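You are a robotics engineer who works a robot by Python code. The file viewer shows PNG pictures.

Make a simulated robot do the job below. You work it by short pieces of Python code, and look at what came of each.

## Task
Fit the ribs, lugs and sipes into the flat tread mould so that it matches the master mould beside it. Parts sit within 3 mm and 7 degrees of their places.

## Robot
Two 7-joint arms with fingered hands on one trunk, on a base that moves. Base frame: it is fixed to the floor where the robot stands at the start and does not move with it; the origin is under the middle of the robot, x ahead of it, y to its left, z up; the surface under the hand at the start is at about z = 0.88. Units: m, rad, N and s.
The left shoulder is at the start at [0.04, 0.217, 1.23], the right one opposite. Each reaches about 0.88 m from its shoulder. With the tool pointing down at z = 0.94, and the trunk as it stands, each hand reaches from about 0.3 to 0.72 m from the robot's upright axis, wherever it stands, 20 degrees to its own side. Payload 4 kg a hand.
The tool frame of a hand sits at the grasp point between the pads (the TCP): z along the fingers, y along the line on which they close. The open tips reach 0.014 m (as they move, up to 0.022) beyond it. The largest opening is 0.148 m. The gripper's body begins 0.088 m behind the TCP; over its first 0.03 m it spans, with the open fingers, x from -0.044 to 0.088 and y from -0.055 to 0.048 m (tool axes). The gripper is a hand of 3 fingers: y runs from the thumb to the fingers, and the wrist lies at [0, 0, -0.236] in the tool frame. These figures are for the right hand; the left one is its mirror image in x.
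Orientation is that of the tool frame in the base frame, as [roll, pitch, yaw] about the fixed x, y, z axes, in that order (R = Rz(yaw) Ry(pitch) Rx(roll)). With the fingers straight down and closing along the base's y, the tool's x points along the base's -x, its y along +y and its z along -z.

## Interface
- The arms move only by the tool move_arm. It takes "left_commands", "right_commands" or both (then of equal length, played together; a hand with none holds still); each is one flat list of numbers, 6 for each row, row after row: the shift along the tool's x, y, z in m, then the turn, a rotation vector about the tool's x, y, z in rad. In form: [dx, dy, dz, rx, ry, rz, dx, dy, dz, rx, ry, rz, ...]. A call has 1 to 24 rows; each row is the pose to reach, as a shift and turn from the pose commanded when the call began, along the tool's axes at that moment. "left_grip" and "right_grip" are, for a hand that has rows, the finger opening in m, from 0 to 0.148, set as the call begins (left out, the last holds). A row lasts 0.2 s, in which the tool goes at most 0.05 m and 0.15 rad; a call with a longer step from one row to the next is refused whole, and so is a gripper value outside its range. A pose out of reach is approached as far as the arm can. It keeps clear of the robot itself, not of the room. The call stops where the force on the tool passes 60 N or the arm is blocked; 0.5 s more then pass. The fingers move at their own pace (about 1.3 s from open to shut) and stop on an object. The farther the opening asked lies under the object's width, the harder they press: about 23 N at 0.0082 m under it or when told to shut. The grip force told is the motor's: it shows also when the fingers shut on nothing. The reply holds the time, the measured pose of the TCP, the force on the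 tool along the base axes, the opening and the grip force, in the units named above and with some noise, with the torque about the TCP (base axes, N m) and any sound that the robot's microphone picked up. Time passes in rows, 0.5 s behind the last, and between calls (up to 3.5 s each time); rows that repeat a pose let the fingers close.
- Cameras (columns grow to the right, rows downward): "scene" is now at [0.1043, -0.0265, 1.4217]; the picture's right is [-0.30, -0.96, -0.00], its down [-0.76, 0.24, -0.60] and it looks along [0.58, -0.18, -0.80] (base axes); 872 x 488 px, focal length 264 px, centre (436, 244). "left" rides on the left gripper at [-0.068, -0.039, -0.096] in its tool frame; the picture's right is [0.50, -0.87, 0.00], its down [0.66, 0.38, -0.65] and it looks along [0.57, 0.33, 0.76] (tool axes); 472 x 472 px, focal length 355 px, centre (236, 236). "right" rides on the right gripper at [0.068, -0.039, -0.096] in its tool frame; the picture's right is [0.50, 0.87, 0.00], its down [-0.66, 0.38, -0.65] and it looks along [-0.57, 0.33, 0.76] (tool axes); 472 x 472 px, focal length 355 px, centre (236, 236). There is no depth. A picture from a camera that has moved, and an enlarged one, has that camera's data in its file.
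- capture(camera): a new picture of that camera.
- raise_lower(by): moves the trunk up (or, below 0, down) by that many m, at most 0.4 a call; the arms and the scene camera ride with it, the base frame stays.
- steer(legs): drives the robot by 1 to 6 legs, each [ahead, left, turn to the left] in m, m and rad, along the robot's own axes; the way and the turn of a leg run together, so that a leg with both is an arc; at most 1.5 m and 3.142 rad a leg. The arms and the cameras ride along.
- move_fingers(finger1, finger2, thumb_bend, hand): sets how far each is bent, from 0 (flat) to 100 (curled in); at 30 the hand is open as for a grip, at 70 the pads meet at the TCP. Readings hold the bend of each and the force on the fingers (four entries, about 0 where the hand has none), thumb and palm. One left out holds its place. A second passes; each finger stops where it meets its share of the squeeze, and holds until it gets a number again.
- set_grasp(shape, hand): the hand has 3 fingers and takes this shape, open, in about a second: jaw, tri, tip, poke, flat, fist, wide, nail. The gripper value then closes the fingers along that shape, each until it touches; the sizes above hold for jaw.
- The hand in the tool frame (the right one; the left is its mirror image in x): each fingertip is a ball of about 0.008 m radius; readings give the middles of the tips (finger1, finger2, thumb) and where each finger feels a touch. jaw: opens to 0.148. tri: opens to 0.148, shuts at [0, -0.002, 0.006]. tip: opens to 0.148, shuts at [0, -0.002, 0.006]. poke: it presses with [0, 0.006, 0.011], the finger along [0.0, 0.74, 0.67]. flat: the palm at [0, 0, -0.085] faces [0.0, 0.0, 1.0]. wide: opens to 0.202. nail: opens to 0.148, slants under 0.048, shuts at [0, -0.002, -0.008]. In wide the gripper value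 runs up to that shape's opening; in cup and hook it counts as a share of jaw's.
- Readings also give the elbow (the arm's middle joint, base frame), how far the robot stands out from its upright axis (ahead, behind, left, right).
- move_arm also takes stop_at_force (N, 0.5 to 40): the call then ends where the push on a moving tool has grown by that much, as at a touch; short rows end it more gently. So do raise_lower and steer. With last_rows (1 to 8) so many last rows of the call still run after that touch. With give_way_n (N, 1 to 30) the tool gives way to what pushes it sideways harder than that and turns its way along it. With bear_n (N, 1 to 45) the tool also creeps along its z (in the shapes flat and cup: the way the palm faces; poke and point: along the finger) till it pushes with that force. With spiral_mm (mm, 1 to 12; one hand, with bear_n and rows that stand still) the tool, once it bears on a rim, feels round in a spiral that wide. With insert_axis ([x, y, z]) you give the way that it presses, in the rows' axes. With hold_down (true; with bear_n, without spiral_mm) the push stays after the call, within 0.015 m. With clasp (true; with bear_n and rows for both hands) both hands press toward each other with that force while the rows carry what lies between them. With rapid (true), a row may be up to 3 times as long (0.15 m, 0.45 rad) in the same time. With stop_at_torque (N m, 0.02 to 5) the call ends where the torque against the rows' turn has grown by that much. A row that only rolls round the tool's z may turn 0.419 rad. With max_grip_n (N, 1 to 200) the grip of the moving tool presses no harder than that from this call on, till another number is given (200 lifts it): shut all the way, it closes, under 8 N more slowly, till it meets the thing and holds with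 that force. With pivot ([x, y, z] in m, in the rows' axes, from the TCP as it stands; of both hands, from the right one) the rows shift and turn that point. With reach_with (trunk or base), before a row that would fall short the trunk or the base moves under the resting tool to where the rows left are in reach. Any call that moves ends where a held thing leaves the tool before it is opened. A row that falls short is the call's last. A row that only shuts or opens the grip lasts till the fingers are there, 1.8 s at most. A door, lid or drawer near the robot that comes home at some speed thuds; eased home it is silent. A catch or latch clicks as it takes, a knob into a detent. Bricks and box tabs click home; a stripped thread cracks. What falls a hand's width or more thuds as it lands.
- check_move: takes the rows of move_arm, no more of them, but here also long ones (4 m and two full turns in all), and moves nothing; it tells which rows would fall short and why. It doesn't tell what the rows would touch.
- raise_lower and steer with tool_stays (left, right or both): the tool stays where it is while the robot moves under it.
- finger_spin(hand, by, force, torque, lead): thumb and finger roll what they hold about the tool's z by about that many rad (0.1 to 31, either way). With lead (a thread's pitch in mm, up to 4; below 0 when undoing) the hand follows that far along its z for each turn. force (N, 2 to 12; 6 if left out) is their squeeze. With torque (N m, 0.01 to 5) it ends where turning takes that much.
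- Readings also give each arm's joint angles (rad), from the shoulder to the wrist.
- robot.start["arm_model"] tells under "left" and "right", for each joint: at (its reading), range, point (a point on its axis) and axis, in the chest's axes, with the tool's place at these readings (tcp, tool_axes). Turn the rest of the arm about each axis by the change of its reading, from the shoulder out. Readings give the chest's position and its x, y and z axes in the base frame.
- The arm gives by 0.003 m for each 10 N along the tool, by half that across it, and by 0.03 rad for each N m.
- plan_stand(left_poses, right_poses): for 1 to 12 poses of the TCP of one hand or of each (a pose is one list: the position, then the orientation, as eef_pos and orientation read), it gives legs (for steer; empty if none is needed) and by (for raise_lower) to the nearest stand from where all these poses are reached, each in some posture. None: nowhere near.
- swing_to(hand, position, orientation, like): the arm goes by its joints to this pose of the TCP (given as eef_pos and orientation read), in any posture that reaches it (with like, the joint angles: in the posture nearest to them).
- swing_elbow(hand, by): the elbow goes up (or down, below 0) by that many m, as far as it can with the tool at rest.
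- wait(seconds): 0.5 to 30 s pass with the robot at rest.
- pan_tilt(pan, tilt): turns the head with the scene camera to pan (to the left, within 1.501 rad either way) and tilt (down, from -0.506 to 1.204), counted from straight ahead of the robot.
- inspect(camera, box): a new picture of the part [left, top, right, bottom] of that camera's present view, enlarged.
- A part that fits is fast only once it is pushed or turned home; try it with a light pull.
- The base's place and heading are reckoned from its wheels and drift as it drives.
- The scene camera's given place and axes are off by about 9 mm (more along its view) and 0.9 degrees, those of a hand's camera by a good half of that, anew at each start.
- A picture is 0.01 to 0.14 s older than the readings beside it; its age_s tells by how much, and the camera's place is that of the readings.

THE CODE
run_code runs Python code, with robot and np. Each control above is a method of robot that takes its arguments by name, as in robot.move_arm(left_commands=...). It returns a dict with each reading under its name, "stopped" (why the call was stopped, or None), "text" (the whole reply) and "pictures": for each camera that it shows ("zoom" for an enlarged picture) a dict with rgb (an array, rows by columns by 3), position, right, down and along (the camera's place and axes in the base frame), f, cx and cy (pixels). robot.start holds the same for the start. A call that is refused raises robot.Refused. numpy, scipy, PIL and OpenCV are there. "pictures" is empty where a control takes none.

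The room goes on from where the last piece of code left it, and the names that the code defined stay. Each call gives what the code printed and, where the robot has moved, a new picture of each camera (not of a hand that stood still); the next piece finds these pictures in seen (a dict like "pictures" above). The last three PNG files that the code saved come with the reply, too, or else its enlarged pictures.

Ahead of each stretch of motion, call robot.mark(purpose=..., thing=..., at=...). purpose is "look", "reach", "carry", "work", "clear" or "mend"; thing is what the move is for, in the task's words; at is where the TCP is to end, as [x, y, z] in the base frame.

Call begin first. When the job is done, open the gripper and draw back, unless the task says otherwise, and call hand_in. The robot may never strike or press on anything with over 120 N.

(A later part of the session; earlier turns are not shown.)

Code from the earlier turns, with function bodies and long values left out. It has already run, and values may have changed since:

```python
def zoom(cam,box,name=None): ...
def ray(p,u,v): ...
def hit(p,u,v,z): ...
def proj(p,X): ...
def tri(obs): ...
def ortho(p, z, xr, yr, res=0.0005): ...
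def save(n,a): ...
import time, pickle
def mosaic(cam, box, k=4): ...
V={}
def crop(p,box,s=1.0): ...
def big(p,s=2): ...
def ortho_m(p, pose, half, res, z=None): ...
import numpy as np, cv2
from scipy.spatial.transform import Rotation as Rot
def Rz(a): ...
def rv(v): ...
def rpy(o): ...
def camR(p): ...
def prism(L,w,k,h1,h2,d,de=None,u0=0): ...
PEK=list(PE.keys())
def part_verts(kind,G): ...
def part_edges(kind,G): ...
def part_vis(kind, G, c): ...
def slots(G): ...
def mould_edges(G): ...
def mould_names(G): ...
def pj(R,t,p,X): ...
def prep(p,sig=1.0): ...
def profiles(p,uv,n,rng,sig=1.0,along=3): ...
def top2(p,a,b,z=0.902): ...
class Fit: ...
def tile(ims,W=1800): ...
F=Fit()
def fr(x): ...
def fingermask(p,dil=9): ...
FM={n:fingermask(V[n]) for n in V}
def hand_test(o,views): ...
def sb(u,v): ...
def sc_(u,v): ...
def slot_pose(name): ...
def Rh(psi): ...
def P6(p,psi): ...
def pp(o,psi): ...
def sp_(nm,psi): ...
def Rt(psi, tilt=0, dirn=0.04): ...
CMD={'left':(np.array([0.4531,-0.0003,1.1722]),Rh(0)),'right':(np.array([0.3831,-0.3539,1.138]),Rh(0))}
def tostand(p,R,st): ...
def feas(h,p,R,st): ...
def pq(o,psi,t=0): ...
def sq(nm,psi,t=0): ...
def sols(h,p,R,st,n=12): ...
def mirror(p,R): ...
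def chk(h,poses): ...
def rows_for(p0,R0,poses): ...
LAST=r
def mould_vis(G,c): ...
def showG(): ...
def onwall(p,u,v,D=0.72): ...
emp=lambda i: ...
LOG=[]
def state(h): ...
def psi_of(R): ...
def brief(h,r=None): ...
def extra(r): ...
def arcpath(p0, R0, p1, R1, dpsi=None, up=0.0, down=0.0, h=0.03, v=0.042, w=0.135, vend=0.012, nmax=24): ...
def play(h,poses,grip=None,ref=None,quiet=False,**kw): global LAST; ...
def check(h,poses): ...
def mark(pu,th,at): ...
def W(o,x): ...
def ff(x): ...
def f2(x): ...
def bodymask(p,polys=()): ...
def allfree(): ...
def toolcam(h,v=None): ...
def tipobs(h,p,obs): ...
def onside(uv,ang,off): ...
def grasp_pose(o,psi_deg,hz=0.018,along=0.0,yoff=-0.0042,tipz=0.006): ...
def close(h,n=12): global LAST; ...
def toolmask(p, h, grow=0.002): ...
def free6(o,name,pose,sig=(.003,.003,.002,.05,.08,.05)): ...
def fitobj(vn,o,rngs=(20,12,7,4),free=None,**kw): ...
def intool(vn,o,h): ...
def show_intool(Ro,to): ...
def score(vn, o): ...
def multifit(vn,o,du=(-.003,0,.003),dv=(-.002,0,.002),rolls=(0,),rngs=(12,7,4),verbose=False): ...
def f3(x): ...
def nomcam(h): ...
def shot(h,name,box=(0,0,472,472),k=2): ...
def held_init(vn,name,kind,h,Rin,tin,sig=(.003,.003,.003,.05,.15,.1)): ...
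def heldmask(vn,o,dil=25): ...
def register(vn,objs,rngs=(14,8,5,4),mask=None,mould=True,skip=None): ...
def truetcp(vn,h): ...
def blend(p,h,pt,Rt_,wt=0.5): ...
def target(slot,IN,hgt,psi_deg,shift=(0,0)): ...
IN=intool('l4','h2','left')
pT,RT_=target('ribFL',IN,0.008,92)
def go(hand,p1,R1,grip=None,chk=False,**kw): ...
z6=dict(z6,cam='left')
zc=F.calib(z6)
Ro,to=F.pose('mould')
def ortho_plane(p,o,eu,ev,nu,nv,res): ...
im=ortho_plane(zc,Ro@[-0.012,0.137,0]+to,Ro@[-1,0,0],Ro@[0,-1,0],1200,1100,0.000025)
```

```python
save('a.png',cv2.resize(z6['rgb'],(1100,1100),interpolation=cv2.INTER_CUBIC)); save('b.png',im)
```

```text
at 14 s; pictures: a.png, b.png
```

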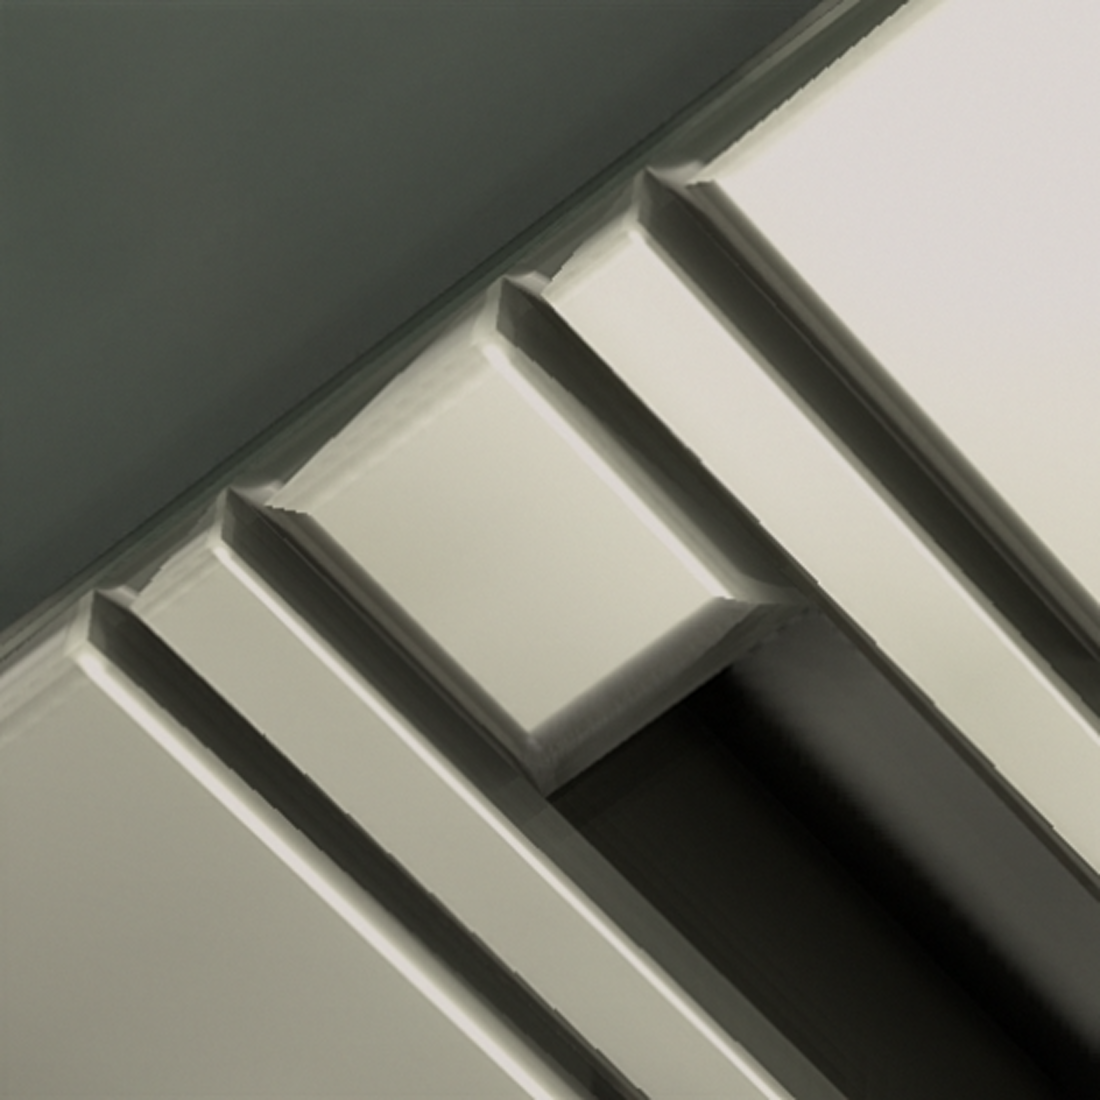

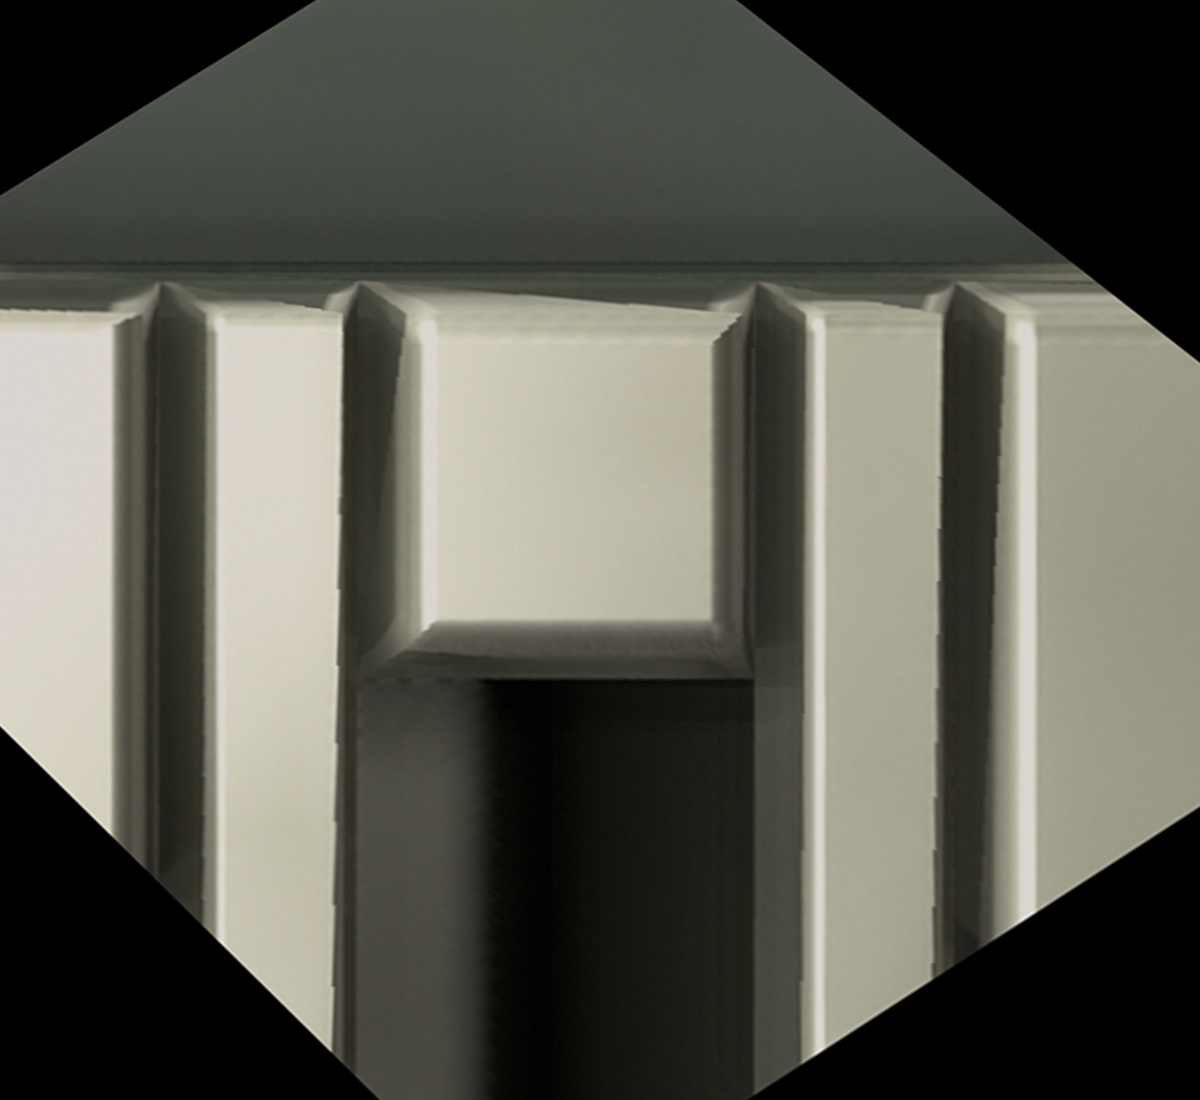

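```python
from scipy.optimize import minimize
def mould_samples(vn,mask,skip=None,o='mould',step=10):
    p=V[vn];G_=F.G();R,t=F.cam(p);Ro,to=F.pose(o);E=F.edges(o,G_);c=Ro.T@(t-to);low=(np.arange(len(E))%8)<4
    vis=np.where(low,F.vis(o,G_,c),1);EW=E@Ro.T+to;uvE=pj(R,t,p,EW);fr=(((EW-t)@R[:,2])>0.02).all(1);X=[];N=[];I=[];H,W_=p['rgb'].shape[:2]
    for i,(e,ew) in enumerate(zip(uvE,EW)):
        L=np.linalg.norm(e[1]-e[0])
        if not vis[i] or not fr[i] or L<25 or (skip and skip(i)): continue
        m=int(np.clip(L/step,2,30));mg=max(.05,10/L);a=np.linspace(mg,1-mg,m)[:,None];dd=(e[1]-e[0])/L
        X.append(ew[0]*(1-a)+ew[1]*a);N.append(np.tile([-dd[1],dd[0]],(m,1)));I+=[i]*m
    X=np.vstack(X);N=np.vstack(N);I=np.array(I);U=pj(R,t,p,X);ok=(U[:,0]>18)&(U[:,0]<W_-18)&(U[:,1]>18)&(U[:,1]<H-18);X,N,I,U=X[ok],N[ok],I[ok],U[ok]
    ok=~mask[U[:,1].astype(int),U[:,0].astype(int)];X,N,I,U=X[ok],N[ok],I[ok],U[ok]
    ss,pr=profiles(p,U,N,14,along=4);g=np.abs((pr[:,2:]-pr[:,:-2]).mean(2));return X,N,I,U,ss[1:-1],g
def refine2(vn,mask,skip=None,o='mould',verbose=False):
    p=V[vn];pid='n.'+p['pid'];X,N,I,U,ss,g=mould_samples(vn,mask,skip,o);g=np.sqrt(g+0.005);x0=F.v[pid].copy();r=np.arange(len(X))
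    from scipy.ndimage import gaussian_filter1d
    def f(x,gs):
        v=dict(F.v);v[pid]=x0+x*1e-3;R,t=F.cam(p,v);off=((pj(R,t,p,X)-U)*N).sum(1);j=np.clip((off-ss[0])/0.5,0,len(ss)-1.001);j0=j.astype(int);fr=j-j0
        return -(gs[r,j0]*(1-fr)+gs[r,j0+1]*fr).mean()+2e-4*((v[pid][3:]/0.002)**2).sum()
    gs=gaussian_filter1d(g,1.0,axis=1);grid=np.arange(-.9,.91,.3);c=[(f(np.array([a,b,cc,0,0,0]),gs),a,b,cc) for a in grid for b in grid for cc in np.arange(-1.5,1.51,.3)];c.sort()
    res=[minimize(f,[*k[1:],0,0,0],args=(gs,),method='Powell',options=dict(xtol=0.02,ftol=1e-5)) for k in c[:4]];res.sort(key=lambda s:s.fun)
    if verbose:
        for s in res: print('   ',round(s.fun,4),np.round(s.x,2))
    F.v[pid]=x0+res[0].x*1e-3;return round(-res[0].fun,4),np.round(res[0].x,2),len(X)
def setG(**k):
    for n,x in k.items(): F.add('G.'+n,x,0.0)
setG(rx=.026,ry=.062,lx=.057,lp=.040,sp=.022,sy=0,lyF=0,lyN=0,sRL=.116,sRw=.010,sLw=.010,sLL=.042*np.hypot(1,.352),sSL=.032*np.hypot(1,.3066),sSw=.0027)
mk=FM['l5']|heldmask('l5','h3'); x00=F.v['n.'+V['l5']['pid']].copy()
for c_,cz_ in((.0008,.0008),(.001,.001),(.0012,.0012),(.001,.0007),(.0012,.0008),(.0008,.0012)):
    setG(c=c_,cz=cz_); F.v['n.'+V['l5']['pid']]=x00.copy(); print(c_,cz_,refine2('l5',mk))
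```

```text
0.0008 0.0008 (np.float64(0.3567), array([ 0.3 ,  0.05, -0.04,  0.49,  1.56, -0.94]), 1261)
0.001 0.001 (np.float64(0.3512), array([ 0.27,  0.06, -0.27, -0.79,  1.09, -0.44]), 1269)
0.0012 0.0012 (np.float64(0.3491), array([ 0.31, -0.01, -0.62, -2.08,  2.39, -0.28]), 1272)
0.001 0.0007 (np.float64(0.3447), array([ 0.17, -0.15, -0.27, -0.2 ,  0.96, -0.64]), 1328)
0.0012 0.0008 (np.float64(0.3394), array([ 0.23, -0.04, -0.3 , -0.8 ,  0.87, -0.93]), 1333)
0.0008 0.0012 (np.float64(0.3613), array([ 0.3 ,  0.11, -0.26, -0.71,  1.5 , -0.48]), 1218)
at 14 s; pictures: none, as the robot has not moved
```

```python
for c_,cz_ in((.0006,.0008),(.0006,.0012),(.0007,.001),(.0008,.001),(.0008,.0014),(.0008,.0016),(.0009,.0014)):
    setG(c=c_,cz=cz_); F.v['n.'+V['l5']['pid']]=x00.copy(); print(c_,cz_,refine2('l5',mk))
setG(c=.0008,cz=.0012)
for w_ in(.0022,.0024,.0026,.0028,.003):
    setG(sSw=w_); F.v['n.'+V['l5']['pid']]=x00.copy(); print('sSw',w_,refine2('l5',mk))
```

```text
0.0006 0.0008 (np.float64(0.3551), array([ 0.41, -0.01, -0.08,  0.06,  4.19, -0.79]), 1220)
0.0006 0.0012 (np.float64(0.3563), array([ 0.36,  0.05, -0.35, -1.04,  2.91, -0.26]), 1168)
0.0007 0.001 (np.float64(0.3601), array([ 0.3 ,  0.04, -0.21, -0.32,  2.13, -0.54]), 1220)
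0.0008 0.001 (np.float64(0.3621), array([ 0.3 ,  0.09, -0.15, -0.2 ,  1.38, -0.75]), 1230)
0.0008 0.0014 (np.float64(0.3577), array([ 0.31,  0.15, -0.29, -0.47,  1.8 , -0.41]), 1209)
0.0008 0.0016 (np.float64(0.3488), array([ 0.35,  0.2 , -0.52, -2.02,  1.82, -0.55]), 1173)
0.0009 0.0014 (np.float64(0.3562), array([ 0.31,  0.18, -0.33, -0.86,  1.54, -0.35]), 1227)
sSw 0.0022 (np.float64(0.3521), array([ 0.32, -0.01, -0.41, -0.68,  2.48, -0.48]), 1219)
sSw 0.0024 (np.float64(0.3591), array([ 0.31,  0.04, -0.36, -0.91,  2.04, -0.38]), 1218)
sSw 0.0026 (np.float64(0.3612), array([ 0.31,  0.1 , -0.28, -0.69,  1.8 , -0.48]), 1221)
sSw 0.0028 (np.float64(0.3612), array([ 0.29,  0.14, -0.21, -0.59,  1.21, -0.49]), 1218)
sSw 0.003 (np.float64(0.3587), array([ 0.31,  0.07, -0.28, -0.74,  1.67, -0.52]), 1220)
at 14 s; pictures: none, as the robot has not moved
```

```python
setG(c=.0008,cz=.001,sSw=.0027); F.v['n.'+V['l5']['pid']]=x00.copy(); print(refine2('l5',mk))
held_init('l5','h3','rib','left',*IN); print(multifit('l5','h3',du=(0,),dv=(0,))); IN=intool('l5','h3','left'); show_intool(*IN)
def offset(o,slot):
    c,a=slot_pose(slot);Ro,to=F.pose(o);e=Rz(-a)@(to-c);Q=Rz(-a)@Ro
    if Q[0,0]<0: Q=Q@Rz(np.pi)
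    return np.round(e*1000,2),np.round(Rot.from_matrix(Q).as_rotvec()*1000,1)
print('part in slot frame',offset('h3','ribFL'))
CMD['left']=truetcp('l5','left'); print(CMD['left'][0],pT)
def insert(hand,slot,IN,psi,hs,force=8,shift=(0,0)):
    poses=[target(slot,IN,z/1000,psi,shift) for z in hs]
    play(hand,poses,ref=CMD[hand],stop_at_force=force); CMD[hand]=poses[-1]; print('   tips',LAST[hand+'_fingertips'])
mark('carry','rib',target('ribFL',IN,-.009,92)[0])
insert('left','ribFL',IN,92,[5,2.5,0.5,-1.5,-4,-6.5,-8.5,-10,-11])
```

```text
(np.float64(0.3621), array([ 0.3 ,  0.09, -0.15, -0.2 ,  1.38, -0.75]), 1230)
(0.853, (85, np.float64(0.31)))
   in tool: bottom centre mm [-0.21 -3.54 24.97] turn mrad (x,y,z) [-113.    -0.    -5.3]
part in slot frame (array([-0.16, -0.13,  7.07]), array([-0.1,  1.3,  1.3]))
[ 0.4778 -0.1069  0.9339] [ 0.4789 -0.1059  0.9347]
t 16.0 left p [ 0.4774 -0.1084  0.9218] psi 92.02 z-axis [0.1221 0.0083] F [-1.3, -1.4, -0.4] T [-0.02, 0.07, -0.02] w 0.007 g 15.8 stop stopped in row 9 (left hand): the force on the tool changed by as much as was asked; the commanded pose now lies on the row's line, as far along as the tool got
   >> left joints allow a turn about the tool's z of: [4.538, -2.443] | stopped in row 9 (left hand): the force on the tool changed by as much as was asked; the commanded pose now lies on the row's line, as far along as the tool got
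   err mm [-0.24 -1.59  6.  ] mrad [ 4.1 -9.5 -1.5] rows 9
   tips [[-0.005, 0.0057, 0.0052], [0.0068, 0.0054, 0.0048], [-0.0004, -0.015, 0.0058]]
at 16 s; pictures: scene, left
```

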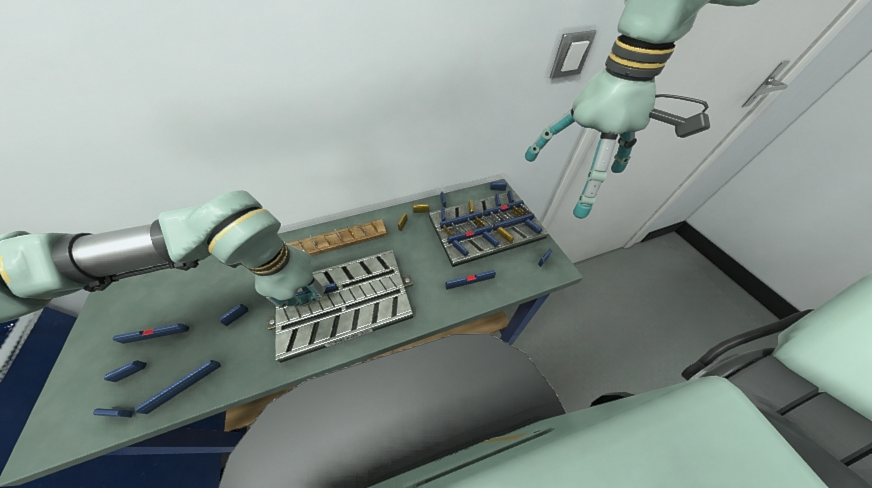

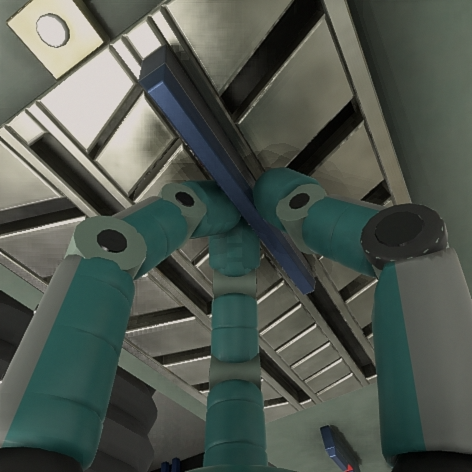

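```python
def look_held(h,vn,kind,IN,slot,o=None,skip=None,upper=False,k=3,rolls=(0,),extra_mask=None):
    o=o or 'h_'+vn; shot(h,vn,k=k); held_init(vn,o,kind,h,*IN)
    mk=FM[vn]|heldmask(vn,o,35)
    if extra_mask is not None: mk|=extra_mask(vn)
    r1=register(vn,[],rngs=(14,10,8,6,4),mask=mk,skip=skip); r2=refine2(vn,mk,skip=skip)
    held_init(vn,o,kind,h,*IN)
    global fitobj
    r3=multifit(vn,o,du=(-.0015,0,.0015),dv=(-.001,.001),rolls=rolls) if not upper else multifit_up(vn,o)
    IN2=intool(vn,o,h); print('reg',r1[:2],r2,'part',r3); show_intool(*IN2); print('   part in slot frame mm, mrad',*offset(o,slot))
    CMD[h]=truetcp(vn,h); return IN2
def multifit_up(vn,o):
    x0=F.v['o.'+o].copy();res=[];sk=lambda i:PEK[i][1]<4
    for dz in(-.002,0,.002):
        for b in(-.001,.001):
            for pt_ in(-.03,0,.03):
                x=x0.copy();x[:3]+=Rz(x[3])@[0,b,dz];x[5]+=pt_;F.v['o.'+o]=x;fitobj(vn,o,(12,7,4),skip=sk);res.append((score(vn,o),F.v['o.'+o].copy()))
    res.sort(key=lambda r:-r[0]);F.v['o.'+o]=res[0][1];return round(res[0][0],3),fitobj(vn,o,(4,3),skip=sk)
IN2=look_held('left','l6','rib',IN,'ribFL',upper=True); print(CMD['left'][0],CMD['left'][1][:,2]); print(LAST['text'][:600])
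a=zoom('scene',[260,265,360,325])
save('a.png',F.draw('l6',['h_l6'],[300,50,1100,1000],1.3,pts=True)); save('b.png',big(a))
```

```text
reg (np.float64(0.32), array([-0.09,  1.41,  0.78,  0.34,  0.46,  1.28])) (np.float64(0.3708), array([ 0.02,  0.03, -0.01,  0.11, -0.26, -0.32]), 1180) part (0.87, (76, np.float64(0.63)))
   in tool: bottom centre mm [-1.57 -3.32 24.57] turn mrad (x,y,z) [-120.2  -85.4   -0.7]
   part in slot frame mm, mrad [ 2.19 -0.57 -3.59] [ -2.  -91.    0.8]
[ 0.4782 -0.1061  0.9228] [ 0.1215  0.0103 -0.9925]
t: 16.0
left_eef_pos: [0.4774, -0.1084, 0.9218]
left_orientation: [-3.019, 0.004, -1.535]
left_wrist_force: [-1.3, -1.4, -0.4]
left_wrist_torque: [-0.02, 0.07, -0.02]
left_width: 0.007
left_grip_force: 15.8
left_shape: jaw
left_bend: [71.0, 70.0, 66.0]
left_finger forces: [0.0, 0.1, 0.1, 0.0, 14.8, 0.1]
left_fingertips: [[-0.005, 0.0057, 0.0052], [0.0068, 0.0054, 0.0048], [-0.0004, -0.015, 0.0058]]
left_touch: [-, -, [-0.0003, -0.0101, 0.0069]]
left_joint angles: [1.431, 0.667, -1.648, 2.142, -2.44, 1.803, 0.97]
left_elbow: [0.3932, 0.1648, 1.1873]
right_eef_pos: [0.4331, -0.6095, 1.1383]
righ
at 16 s; pictures: a.png, b.png
```

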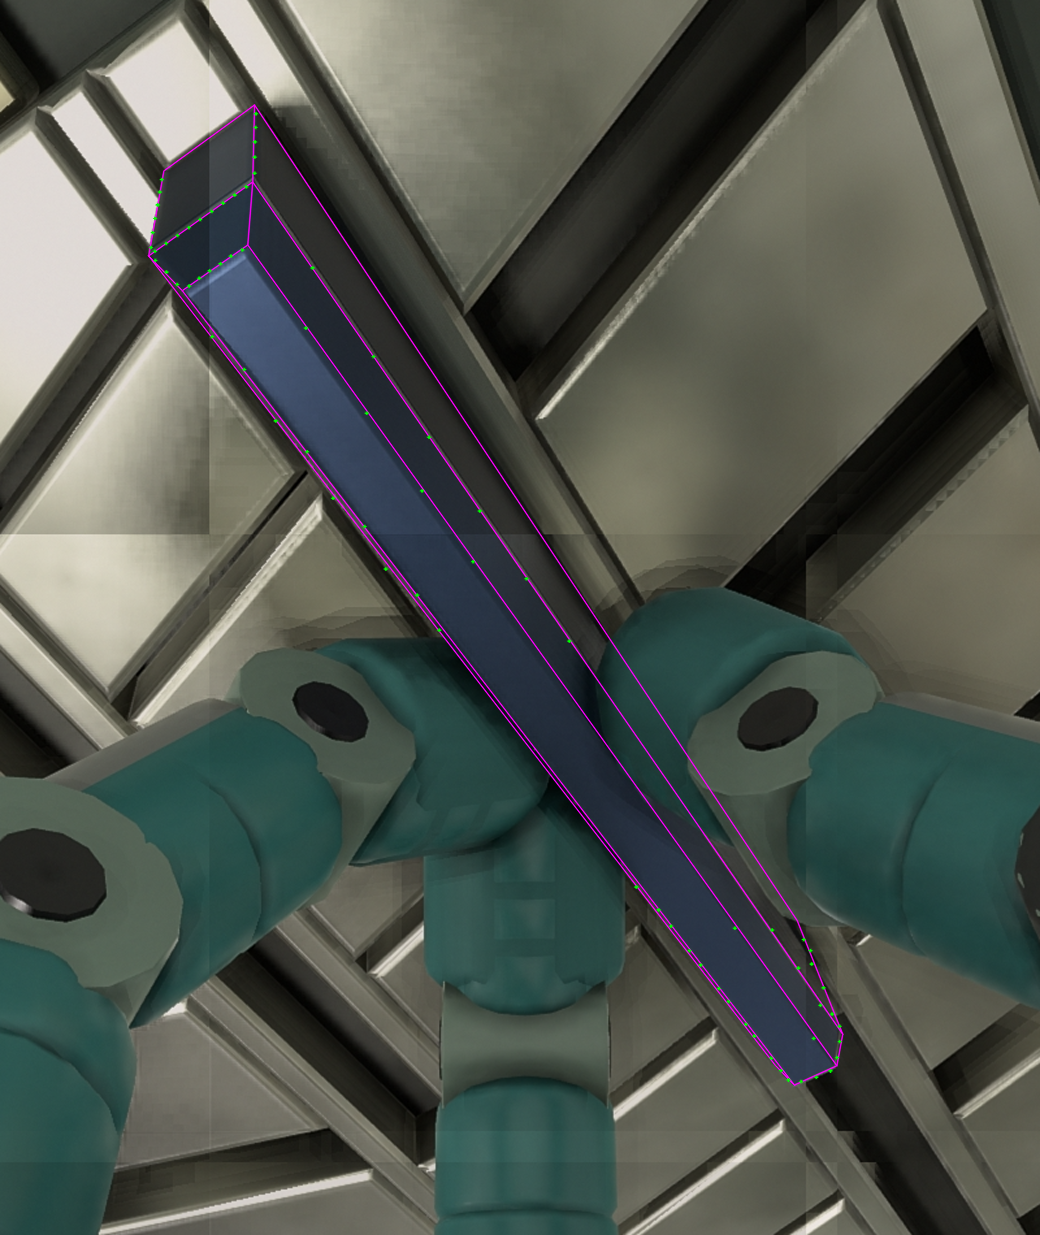

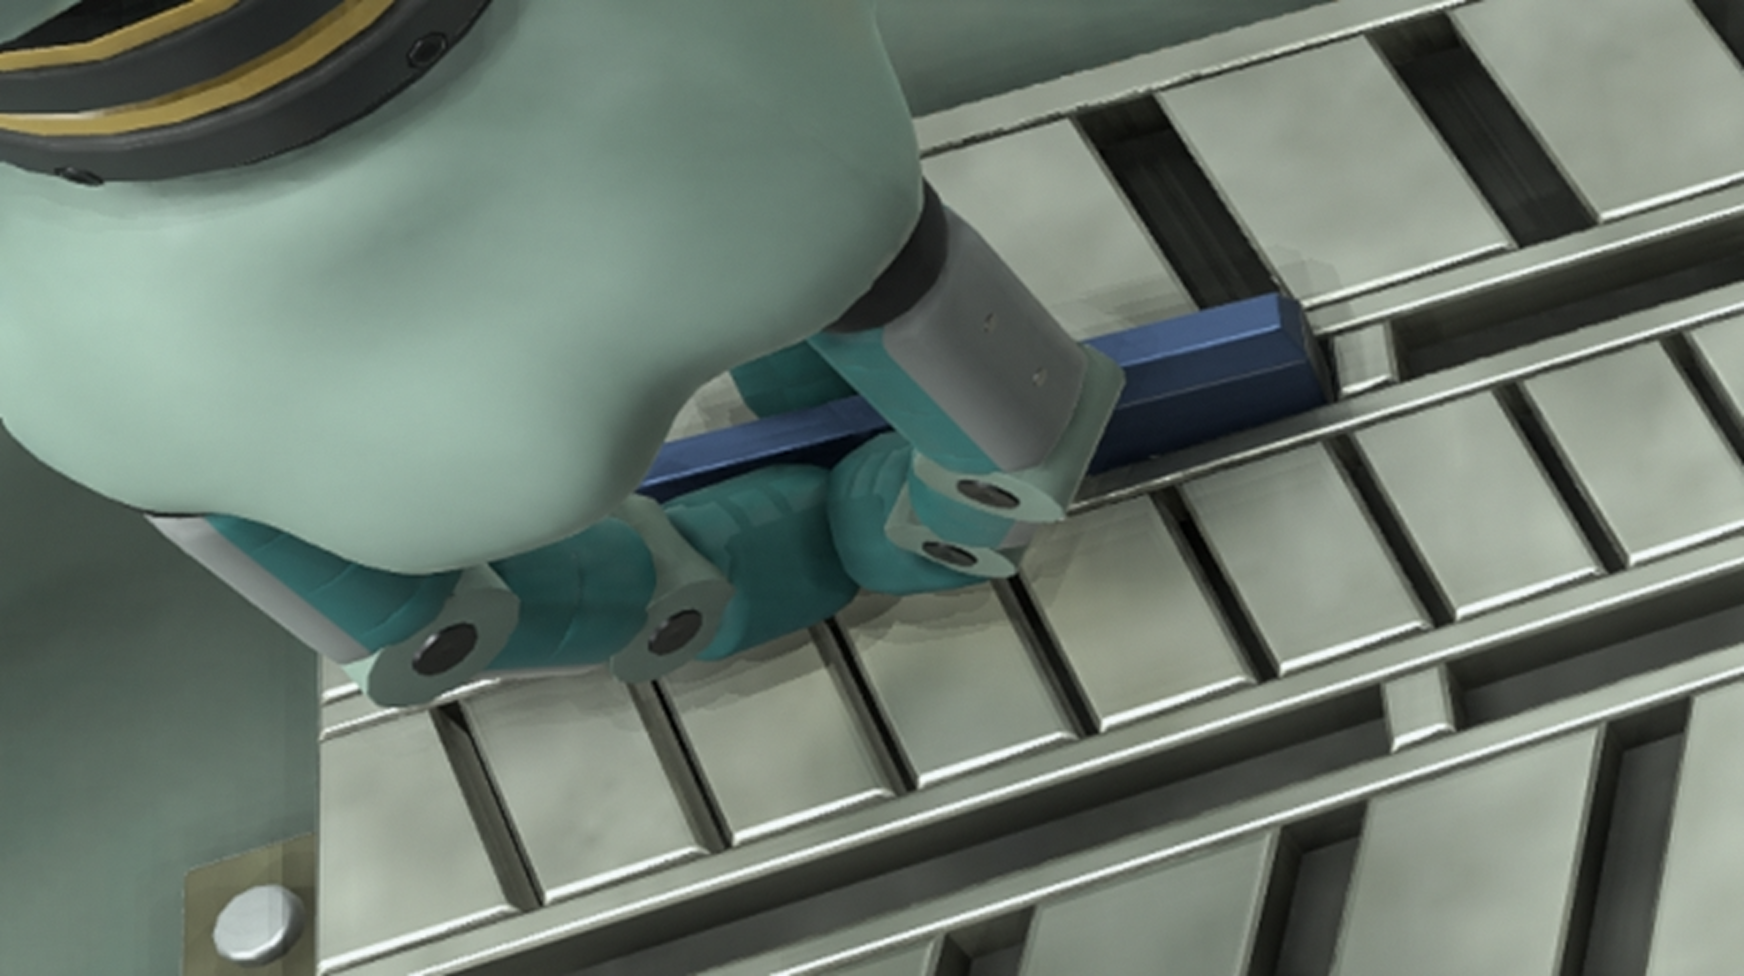

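```python
for _,_,tx in LOG[-3:]: print([l for l in tx.split('\n') if l.startswith(('left_joint','chest'))])
IN=IN2; c,a=slot_pose('ribFL')
def part_target(slot,IN,psi,hgt,shift=(0,0),pitch=0,roll=0):
    c,a=slot_pose(slot); Rin,tin=IN; best=None
    for k in(0,1):
        R=Rz(a)@rv([roll,pitch,0])@Rz(k*np.pi)@Rin.T; e=abs((psi_of(R)-np.radians(psi)+np.pi)%(2*np.pi)-np.pi)
        if best is None or e<best[0]: best=(e,c+[0,0,hgt/1000]+Rz(a)@[shift[0]/1000,shift[1]/1000,0]-R@tin,R)
    return best[1],best[2]
seq=[(-3.3,1.0,-.091),(-3.3,-0.2,-.091),(-3.6,-0.3,-.075),(-4.3,-0.3,-.045),(-5.5,-0.2,-.02),(-7,-0.1,0),(-8.2,0,0),(-9.2,0,0),(-10,0,0)]
poses=[part_target('ribFL',IN,92,z,(u,-0.1),pt_) for z,u,pt_ in seq]
print(CMD['left'][0]);print(np.array([p for p,_ in poses]))
mark('mend','rib',poses[-1][0])
play('left',poses,ref=CMD['left'],stop_at_force=8)
IN2=look_held('left','l7','rib',IN,'ribFL',upper=True); print(CMD['left'][0],CMD['left'][1][:,2],poses[-1][1][:,2],LAST['left_joint angles'])
save('a.png',F.draw('l7',['h_l7'],[300,50,1100,1000],1.0,pts=True))
```

```text
['left_joint angles: [1.513, 1.019, -1.665, 1.546, -2.119, 1.712, 0.265]', 'chest position: [0.0542, -0.2541, 1.2295]', 'chest axes: [[1.0, -0.0027, -0.0038], [0.0027, 1.0, -0.0002], [0.0038, 0.0002, 1.0]]']
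['left_joint angles: [1.452, 0.668, -1.632, 2.145, -2.409, 1.815, 0.962]', 'chest position: [0.0543, -0.2544, 1.2285]', 'chest axes: [[1.0, -0.0027, -0.004], [0.0027, 1.0, 0.0005], [0.004, -0.0006, 1.0]]']
['left_joint angles: [1.431, 0.667, -1.648, 2.142, -2.44, 1.803, 0.97]', 'chest position: [0.0543, -0.2545, 1.228]', 'chest axes: [[1.0, -0.0026, -0.0036], [0.0026, 1.0, 0.001], [0.0036, -0.001, 1.0]]']
[ 0.4782 -0.1061  0.9228]
[[ 0.4778 -0.1073  0.9231]
 [ 0.4779 -0.1085  0.9231]
 [ 0.4779 -0.1082  0.9228]
 [ 0.4779 -0.1075  0.9221]
 [ 0.4778 -0.1068  0.9209]
 [ 0.4778 -0.1062  0.9194]
 [ 0.4778 -0.1061  0.9182]
 [ 0.4778 -0.1061  0.9172]
 [ 0.4778 -0.1061  0.9164]]
t 17.9 left p [ 0.4778 -0.1061  0.9175] psi 92.57 z-axis [ 0.1212 -0.0801] F [-0.6, -1.3, 1.9] T [0.0, 0.02, -0.03] w 0.007 g 15.9 stop None
   >> left joints allow a turn about the tool's z of: [4.538, -2.443]
   err mm [0.   0.02 1.06] mrad [ 0.1  2.  -2.1] rows 9
reg (np.float64(0.34), array([-0.36,  1.32,  0.06,  0.2 , -0.28,  1.5 ])) (np.float64(0.3716), array([-0., -0.,  0.,  0.,  0.,  0.]), 1155) part (0.739, (79, np.float64(0.8)))
   in tool: bottom centre mm [-2.49 -4.78 23.93] turn mrad (x,y,z) [ -82.8 -103.3    5. ]
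   part in slot frame mm, mrad [ 1.75 -1.53 -7.33] [-36.2 -18.   -3.7]
[ 0.4778 -0.1053  0.9184] [ 0.1219 -0.0802 -0.9893] [ 0.1233 -0.08   -0.9891] [1.375, 0.731, -1.592, 2.152, -2.414, 1.712, 0.958]
at 18 s; pictures: scene, left, a.png
```

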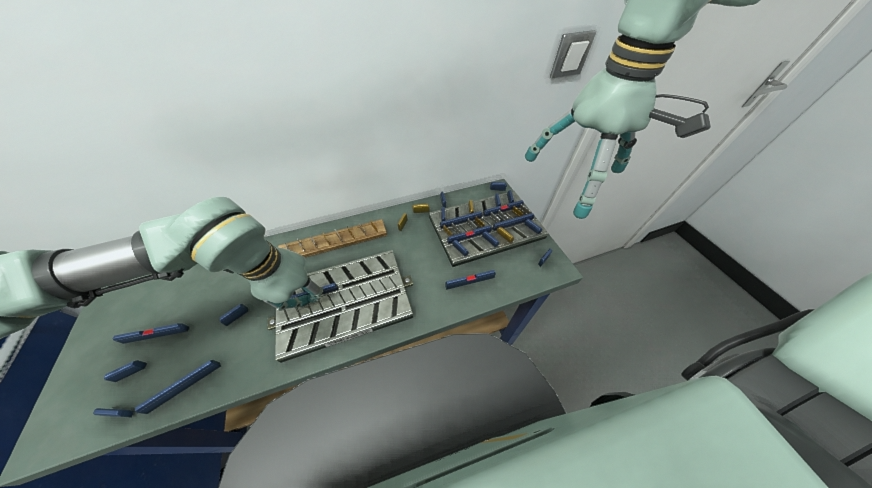

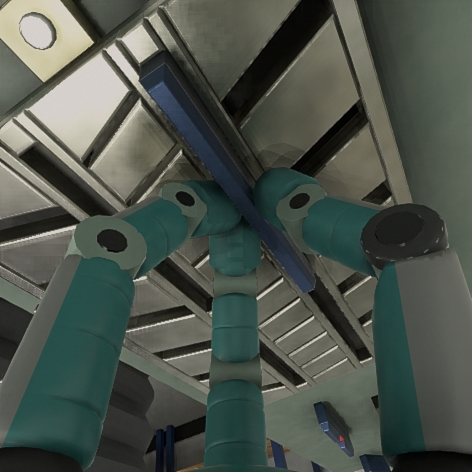

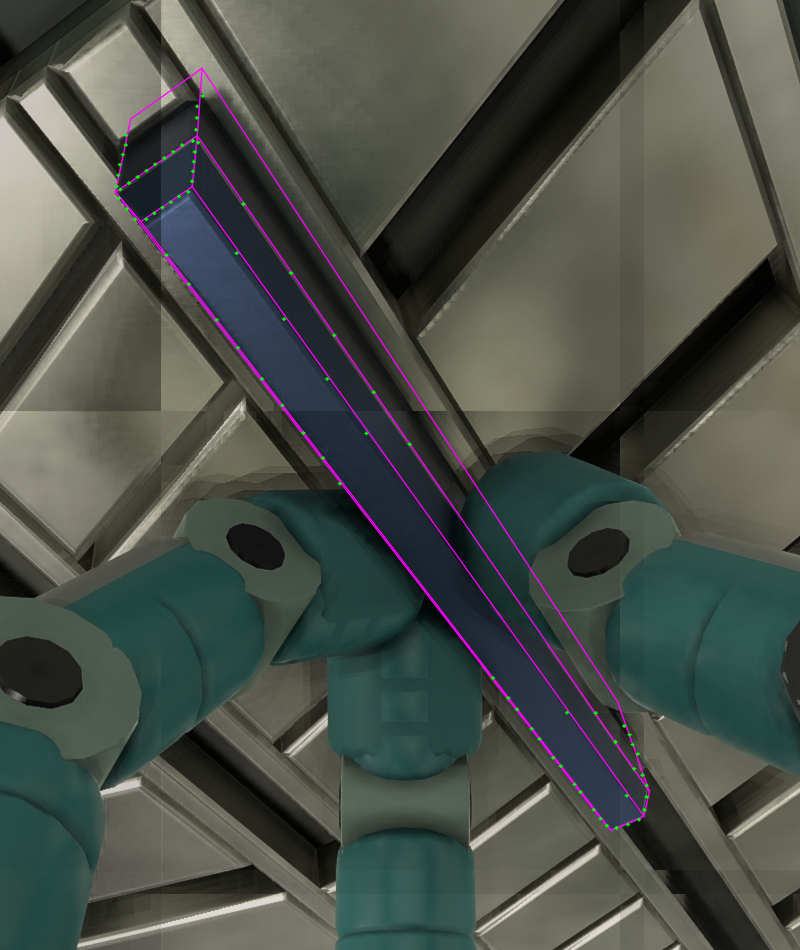

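```python
_t=open('lib2c.py').read()
_t=_t.replace("mask=None,skip=None,w=1.0):","mask=None,skip=None,w=1.0,zmin=None):").replace("        if mask is not None:\n","        if zmin is not None: ok&=X[:,2]>zmin\n        if mask is not None:\n")
open('lib2d.py','w').write(_t); exec(_t); F.__class__=Fit
def seatfit(vns,slot,kind,o=None,depth=-.0089,sig=(.002,.002,.003,.03,.08,.05),extra=None):
    o=o or 'in_'+slot; c,a=slot_pose(slot); F.kind[o]=kind; F.add('o.'+o,[c[0],c[1],c[2]+depth,a,0,0],sig); zmin=c[2]+.0015
    for rng in(10,7,4,3):
        for vn in vns: F.match(vn,o,rng,step=8,mask=FM[vn] if extra is None else FM[vn]|extra(vn),zmin=zmin)
        e=F.solve(['o.'+o],[m for m in F.M if m['o']==o and m['v'] in vns],sig=max(1,rng/5),iters=2)
    return round(e,2),*offset(o,slot),np.round(F.sd['o.'+o][:3]*1000,2)
print(seatfit(['l7'],'ribFL','rib'))
sp=shot('scene','s7',box=(265,262,365,318),k=6); FM['s7']=fingermask(sp,25)
for rng in(8,5,3):
    F.match('s7','mould',rng,step=20,mask=FM['s7']); F.pr['n.'+sp['pid']][1][:]=[.002]*3+[.002]*3; F.solve(['n.'+sp['pid']],[m for m in F.M if m['v']=='s7' and m['o']=='mould'])
print(seatfit(['l7','s7'],'ribFL','rib'))
save('a.png',tile([F.draw('l7',['in_ribFL'],[350,50,1000,950],1.3,pts=True),F.draw('s7',['in_ribFL'],pts=True)]))
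```

```text
(np.float64(0.58), array([ 0.89, -0.81, -8.42]), array([-18.7,  -5.1,   1.9]), array([0.53, 0.55, 0.8 ]))
(np.float64(0.5), array([ 0.32, -1.45, -9.26]), array([-57.1,   4.4,   2. ]), array([0.48, 0.31, 0.42]))
at 18 s; pictures: a.png
```

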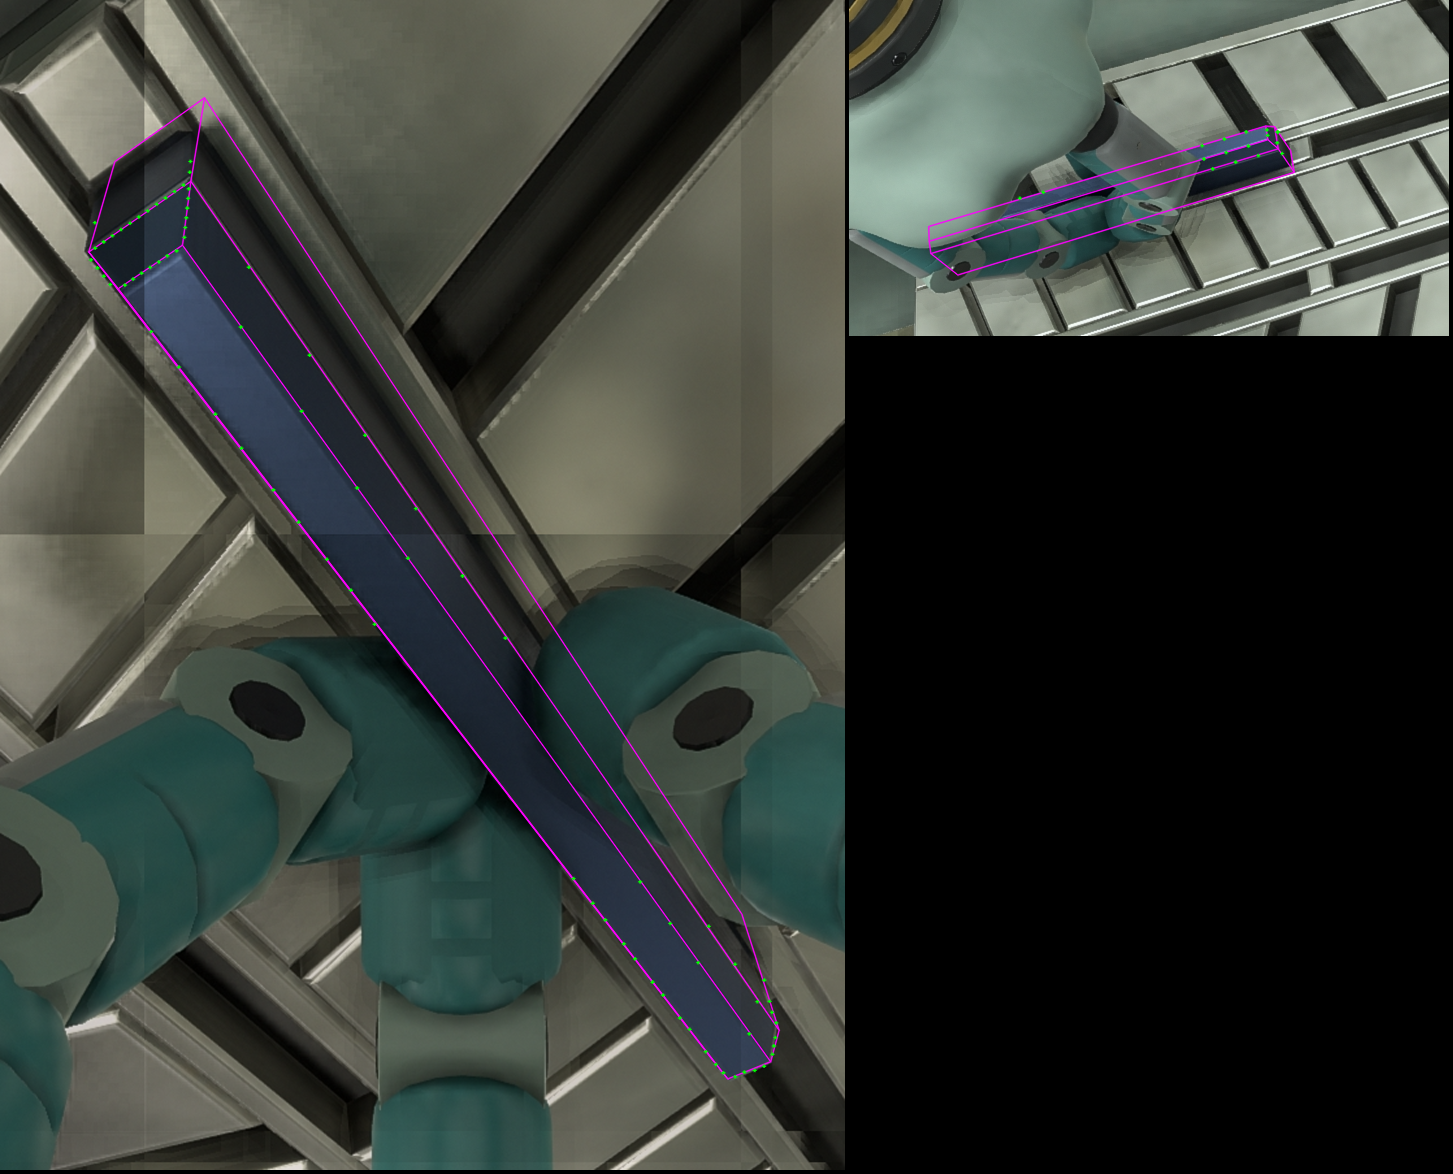

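```python
def allfree(): return [n for n in F.v if not n.startswith(('o.master','o.M','o.h','o.in_'))]
def keepM(): return [m for m in F.M if not m['o'].startswith(('master','M','h','in_'))]
def globalfit(iters=2,show=True):
    for n in F.pr:
        if n.startswith('n.'): F.pr[n][1][:]=[.0007]*3+[.0012]*3
    used={'n.'+F.views[m['v']]['pid'] for m in keepM()}
    e=F.solve([n for n in allfree() if not n.startswith('n.') or n in used],keepM(),iters=iters)
    if show:
        print('global',round(e,3))
        for n in('cam.left','cam.right','cam.scene','o.mould','G.zt'): print('  ',n,F.v[n])
for n in('l2','l3','l4'): blend(V[n],'left',*V[n]['tcp'])
for vn in('l5','l6','l7'): F.match(vn,'mould',3,step=20,mask=FM[vn]|heldmask(vn,{'l5':'h3','l6':'h_l6','l7':'h_l7'}[vn],35))
t0=time.time(); globalfit(3); showG(); print(time.time()-t0)
for n in F.v:
    if n.startswith('n.left'): print(n,np.round(F.v[n]*1000,1))
CMD['left']=truetcp('l7','left')
def grasp_pose(o,psi_deg,hz=0.0175,along=0.0,yoff=-0.0053,tipz=0.0057):
    x=F.v['o.'+o]; a=x[2]+np.pi*np.round((np.radians(psi_deg)-x[2])/np.pi); R=Rh(a)
    c=np.array([x[0],x[1],F.v['G.zt'][0]+hz]); return c-R@np.array([along,yoff,tipz]),R
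def release(hand,thing,grip=0.034):
    global LAST
    mark('clear',thing,CMD[hand][0]+[0,0,.025])
    LAST=robot.move_arm(**{hand+'_commands':[0.]*6,hand+'_grip':grip}); brief(hand); print('   tips',LAST[hand+'_fingertips'])
release('left','rib')
pg,Rg=grasp_pose('redL',85); mark('reach','rib with red mark',pg)
go('left',pg,Rg,up=0.022,down=0.024,h=0.02,chk=True)
def look_grasp(h,vn,o,others,pg,Rg,mould=False,k=3):
    shot(h,vn,k=k); x0=F.v['o.'+o].copy()
    r=register(vn,[o]+others,rngs=(22,14,8,5,4),mould=mould); CMD[h]=truetcp(vn,h)
    Rin,tin=intool(vn,o,h); print('reg',r[:2],'score',round(score(vn,o),2)); show_intool(Rin,tin); print('   off target mm',np.round(Rg.T@(CMD[h][0]-pg)*1000,2)); return Rin,tin
IN=look_grasp('left','l8','redL',[],pg,Rg)
save('a.png',F.draw('l8',['redL','lugB','lugA','ribB'],sc=0.8))
```

```text
global 0.331
   cam.left [ 0.0003 -0.0002 -0.0081 -0.0105 -0.0049 -0.0044]
   cam.right [-0.0019  0.0019  0.0065  0.0034  0.003  -0.0056]
   cam.scene [ 0.0015 -0.0018  0.0163  0.0076  0.0004 -0.    ]
   o.mould [ 0.4609 -0.17    0.9029  0.0438  0.      0.    ]
   G.zt [0.8817]
{'rL': 114.97, 'rw': 9.1, 'h1': 19.72, 'h2': 24.85, 'd': 1.76, 'rde': 1.83, 'lL': 43.54, 'lw': 9.12, 'lk': 351.0, 'ld': 1.75, 'lde': 1.89, 'rx': 26.0, 'ry': 62.0, 'sRL': 116.0, 'sRw': 10.0, 'lx': 57.0, 'lp': 40.0, 'lyF': 0.0, 'lyN': 0.0, 'sLL': 44.53, 'sLw': 10.0, 'sp': 22.0, 'sy': 0.0, 'sk': 303.61, 'sSL': 33.47, 'sSw': 2.7, 'c': 0.8, 'cz': 1.0, 'zt': 881.73}
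1.2923331260681152
n.left@7.3 [-0.8 -0.2 -0.1 -1.  -0.2 -0.5]
n.left@10.1 [ 0.3 -0.9  0.2 -0.3 -0.1  0.2]
n.left@11.1 [ 0.6  0.2 -0.3 -0.4 -0.6  0.5]
n.left@13.7 [ 0.5  1.   0.7  0.5 -0.1  0.6]
n.left@16.0 [-0.1  0.3  0.6  0.3  0.5  0.4]
n.left@17.9 [-0.3  0.1 -0.1  0.2 -0.1  0.5]
t 19.5 left p [ 0.4789 -0.1066  0.9173] psi 92.74 z-axis [ 0.1223 -0.0777] F [0.4, -0.7, 6.8] T [0.12, 0.06, 0.06] w 0.0365 g 0.0 stop None
   tips [[-0.0237, 0.0125, 0.0037], [0.0224, 0.0126, 0.0059], [-0.0002, -0.0244, 0.006]]
t 22.4 left p [0.4938 0.1948 0.9024] psi 85.12 z-axis [ 0.0012 -0.0051] F [1.0, -0.9, -0.2] T [0.02, 0.02, -0.01] w 0.0333 g 0.1 stop None
   >> left joints allow a turn about the tool's z of: [2.967, -3.142]
   err mm [ 0.52  0.64 -2.53] mrad [-5.1 -1.2  1.8] rows 12
reg (np.float64(0.31), array([ 0.7 ,  0.32, -0.73, -0.7 ,  1.2 ,  0.11])) score 0.83
   in tool: bottom centre mm [ 1.14 -4.65 19.69] turn mrad (x,y,z) [-0.5 -5.1  1.6]
   off target mm [-1.23 -0.64  3.52]
at 22 s; pictures: scene, left, a.png
```

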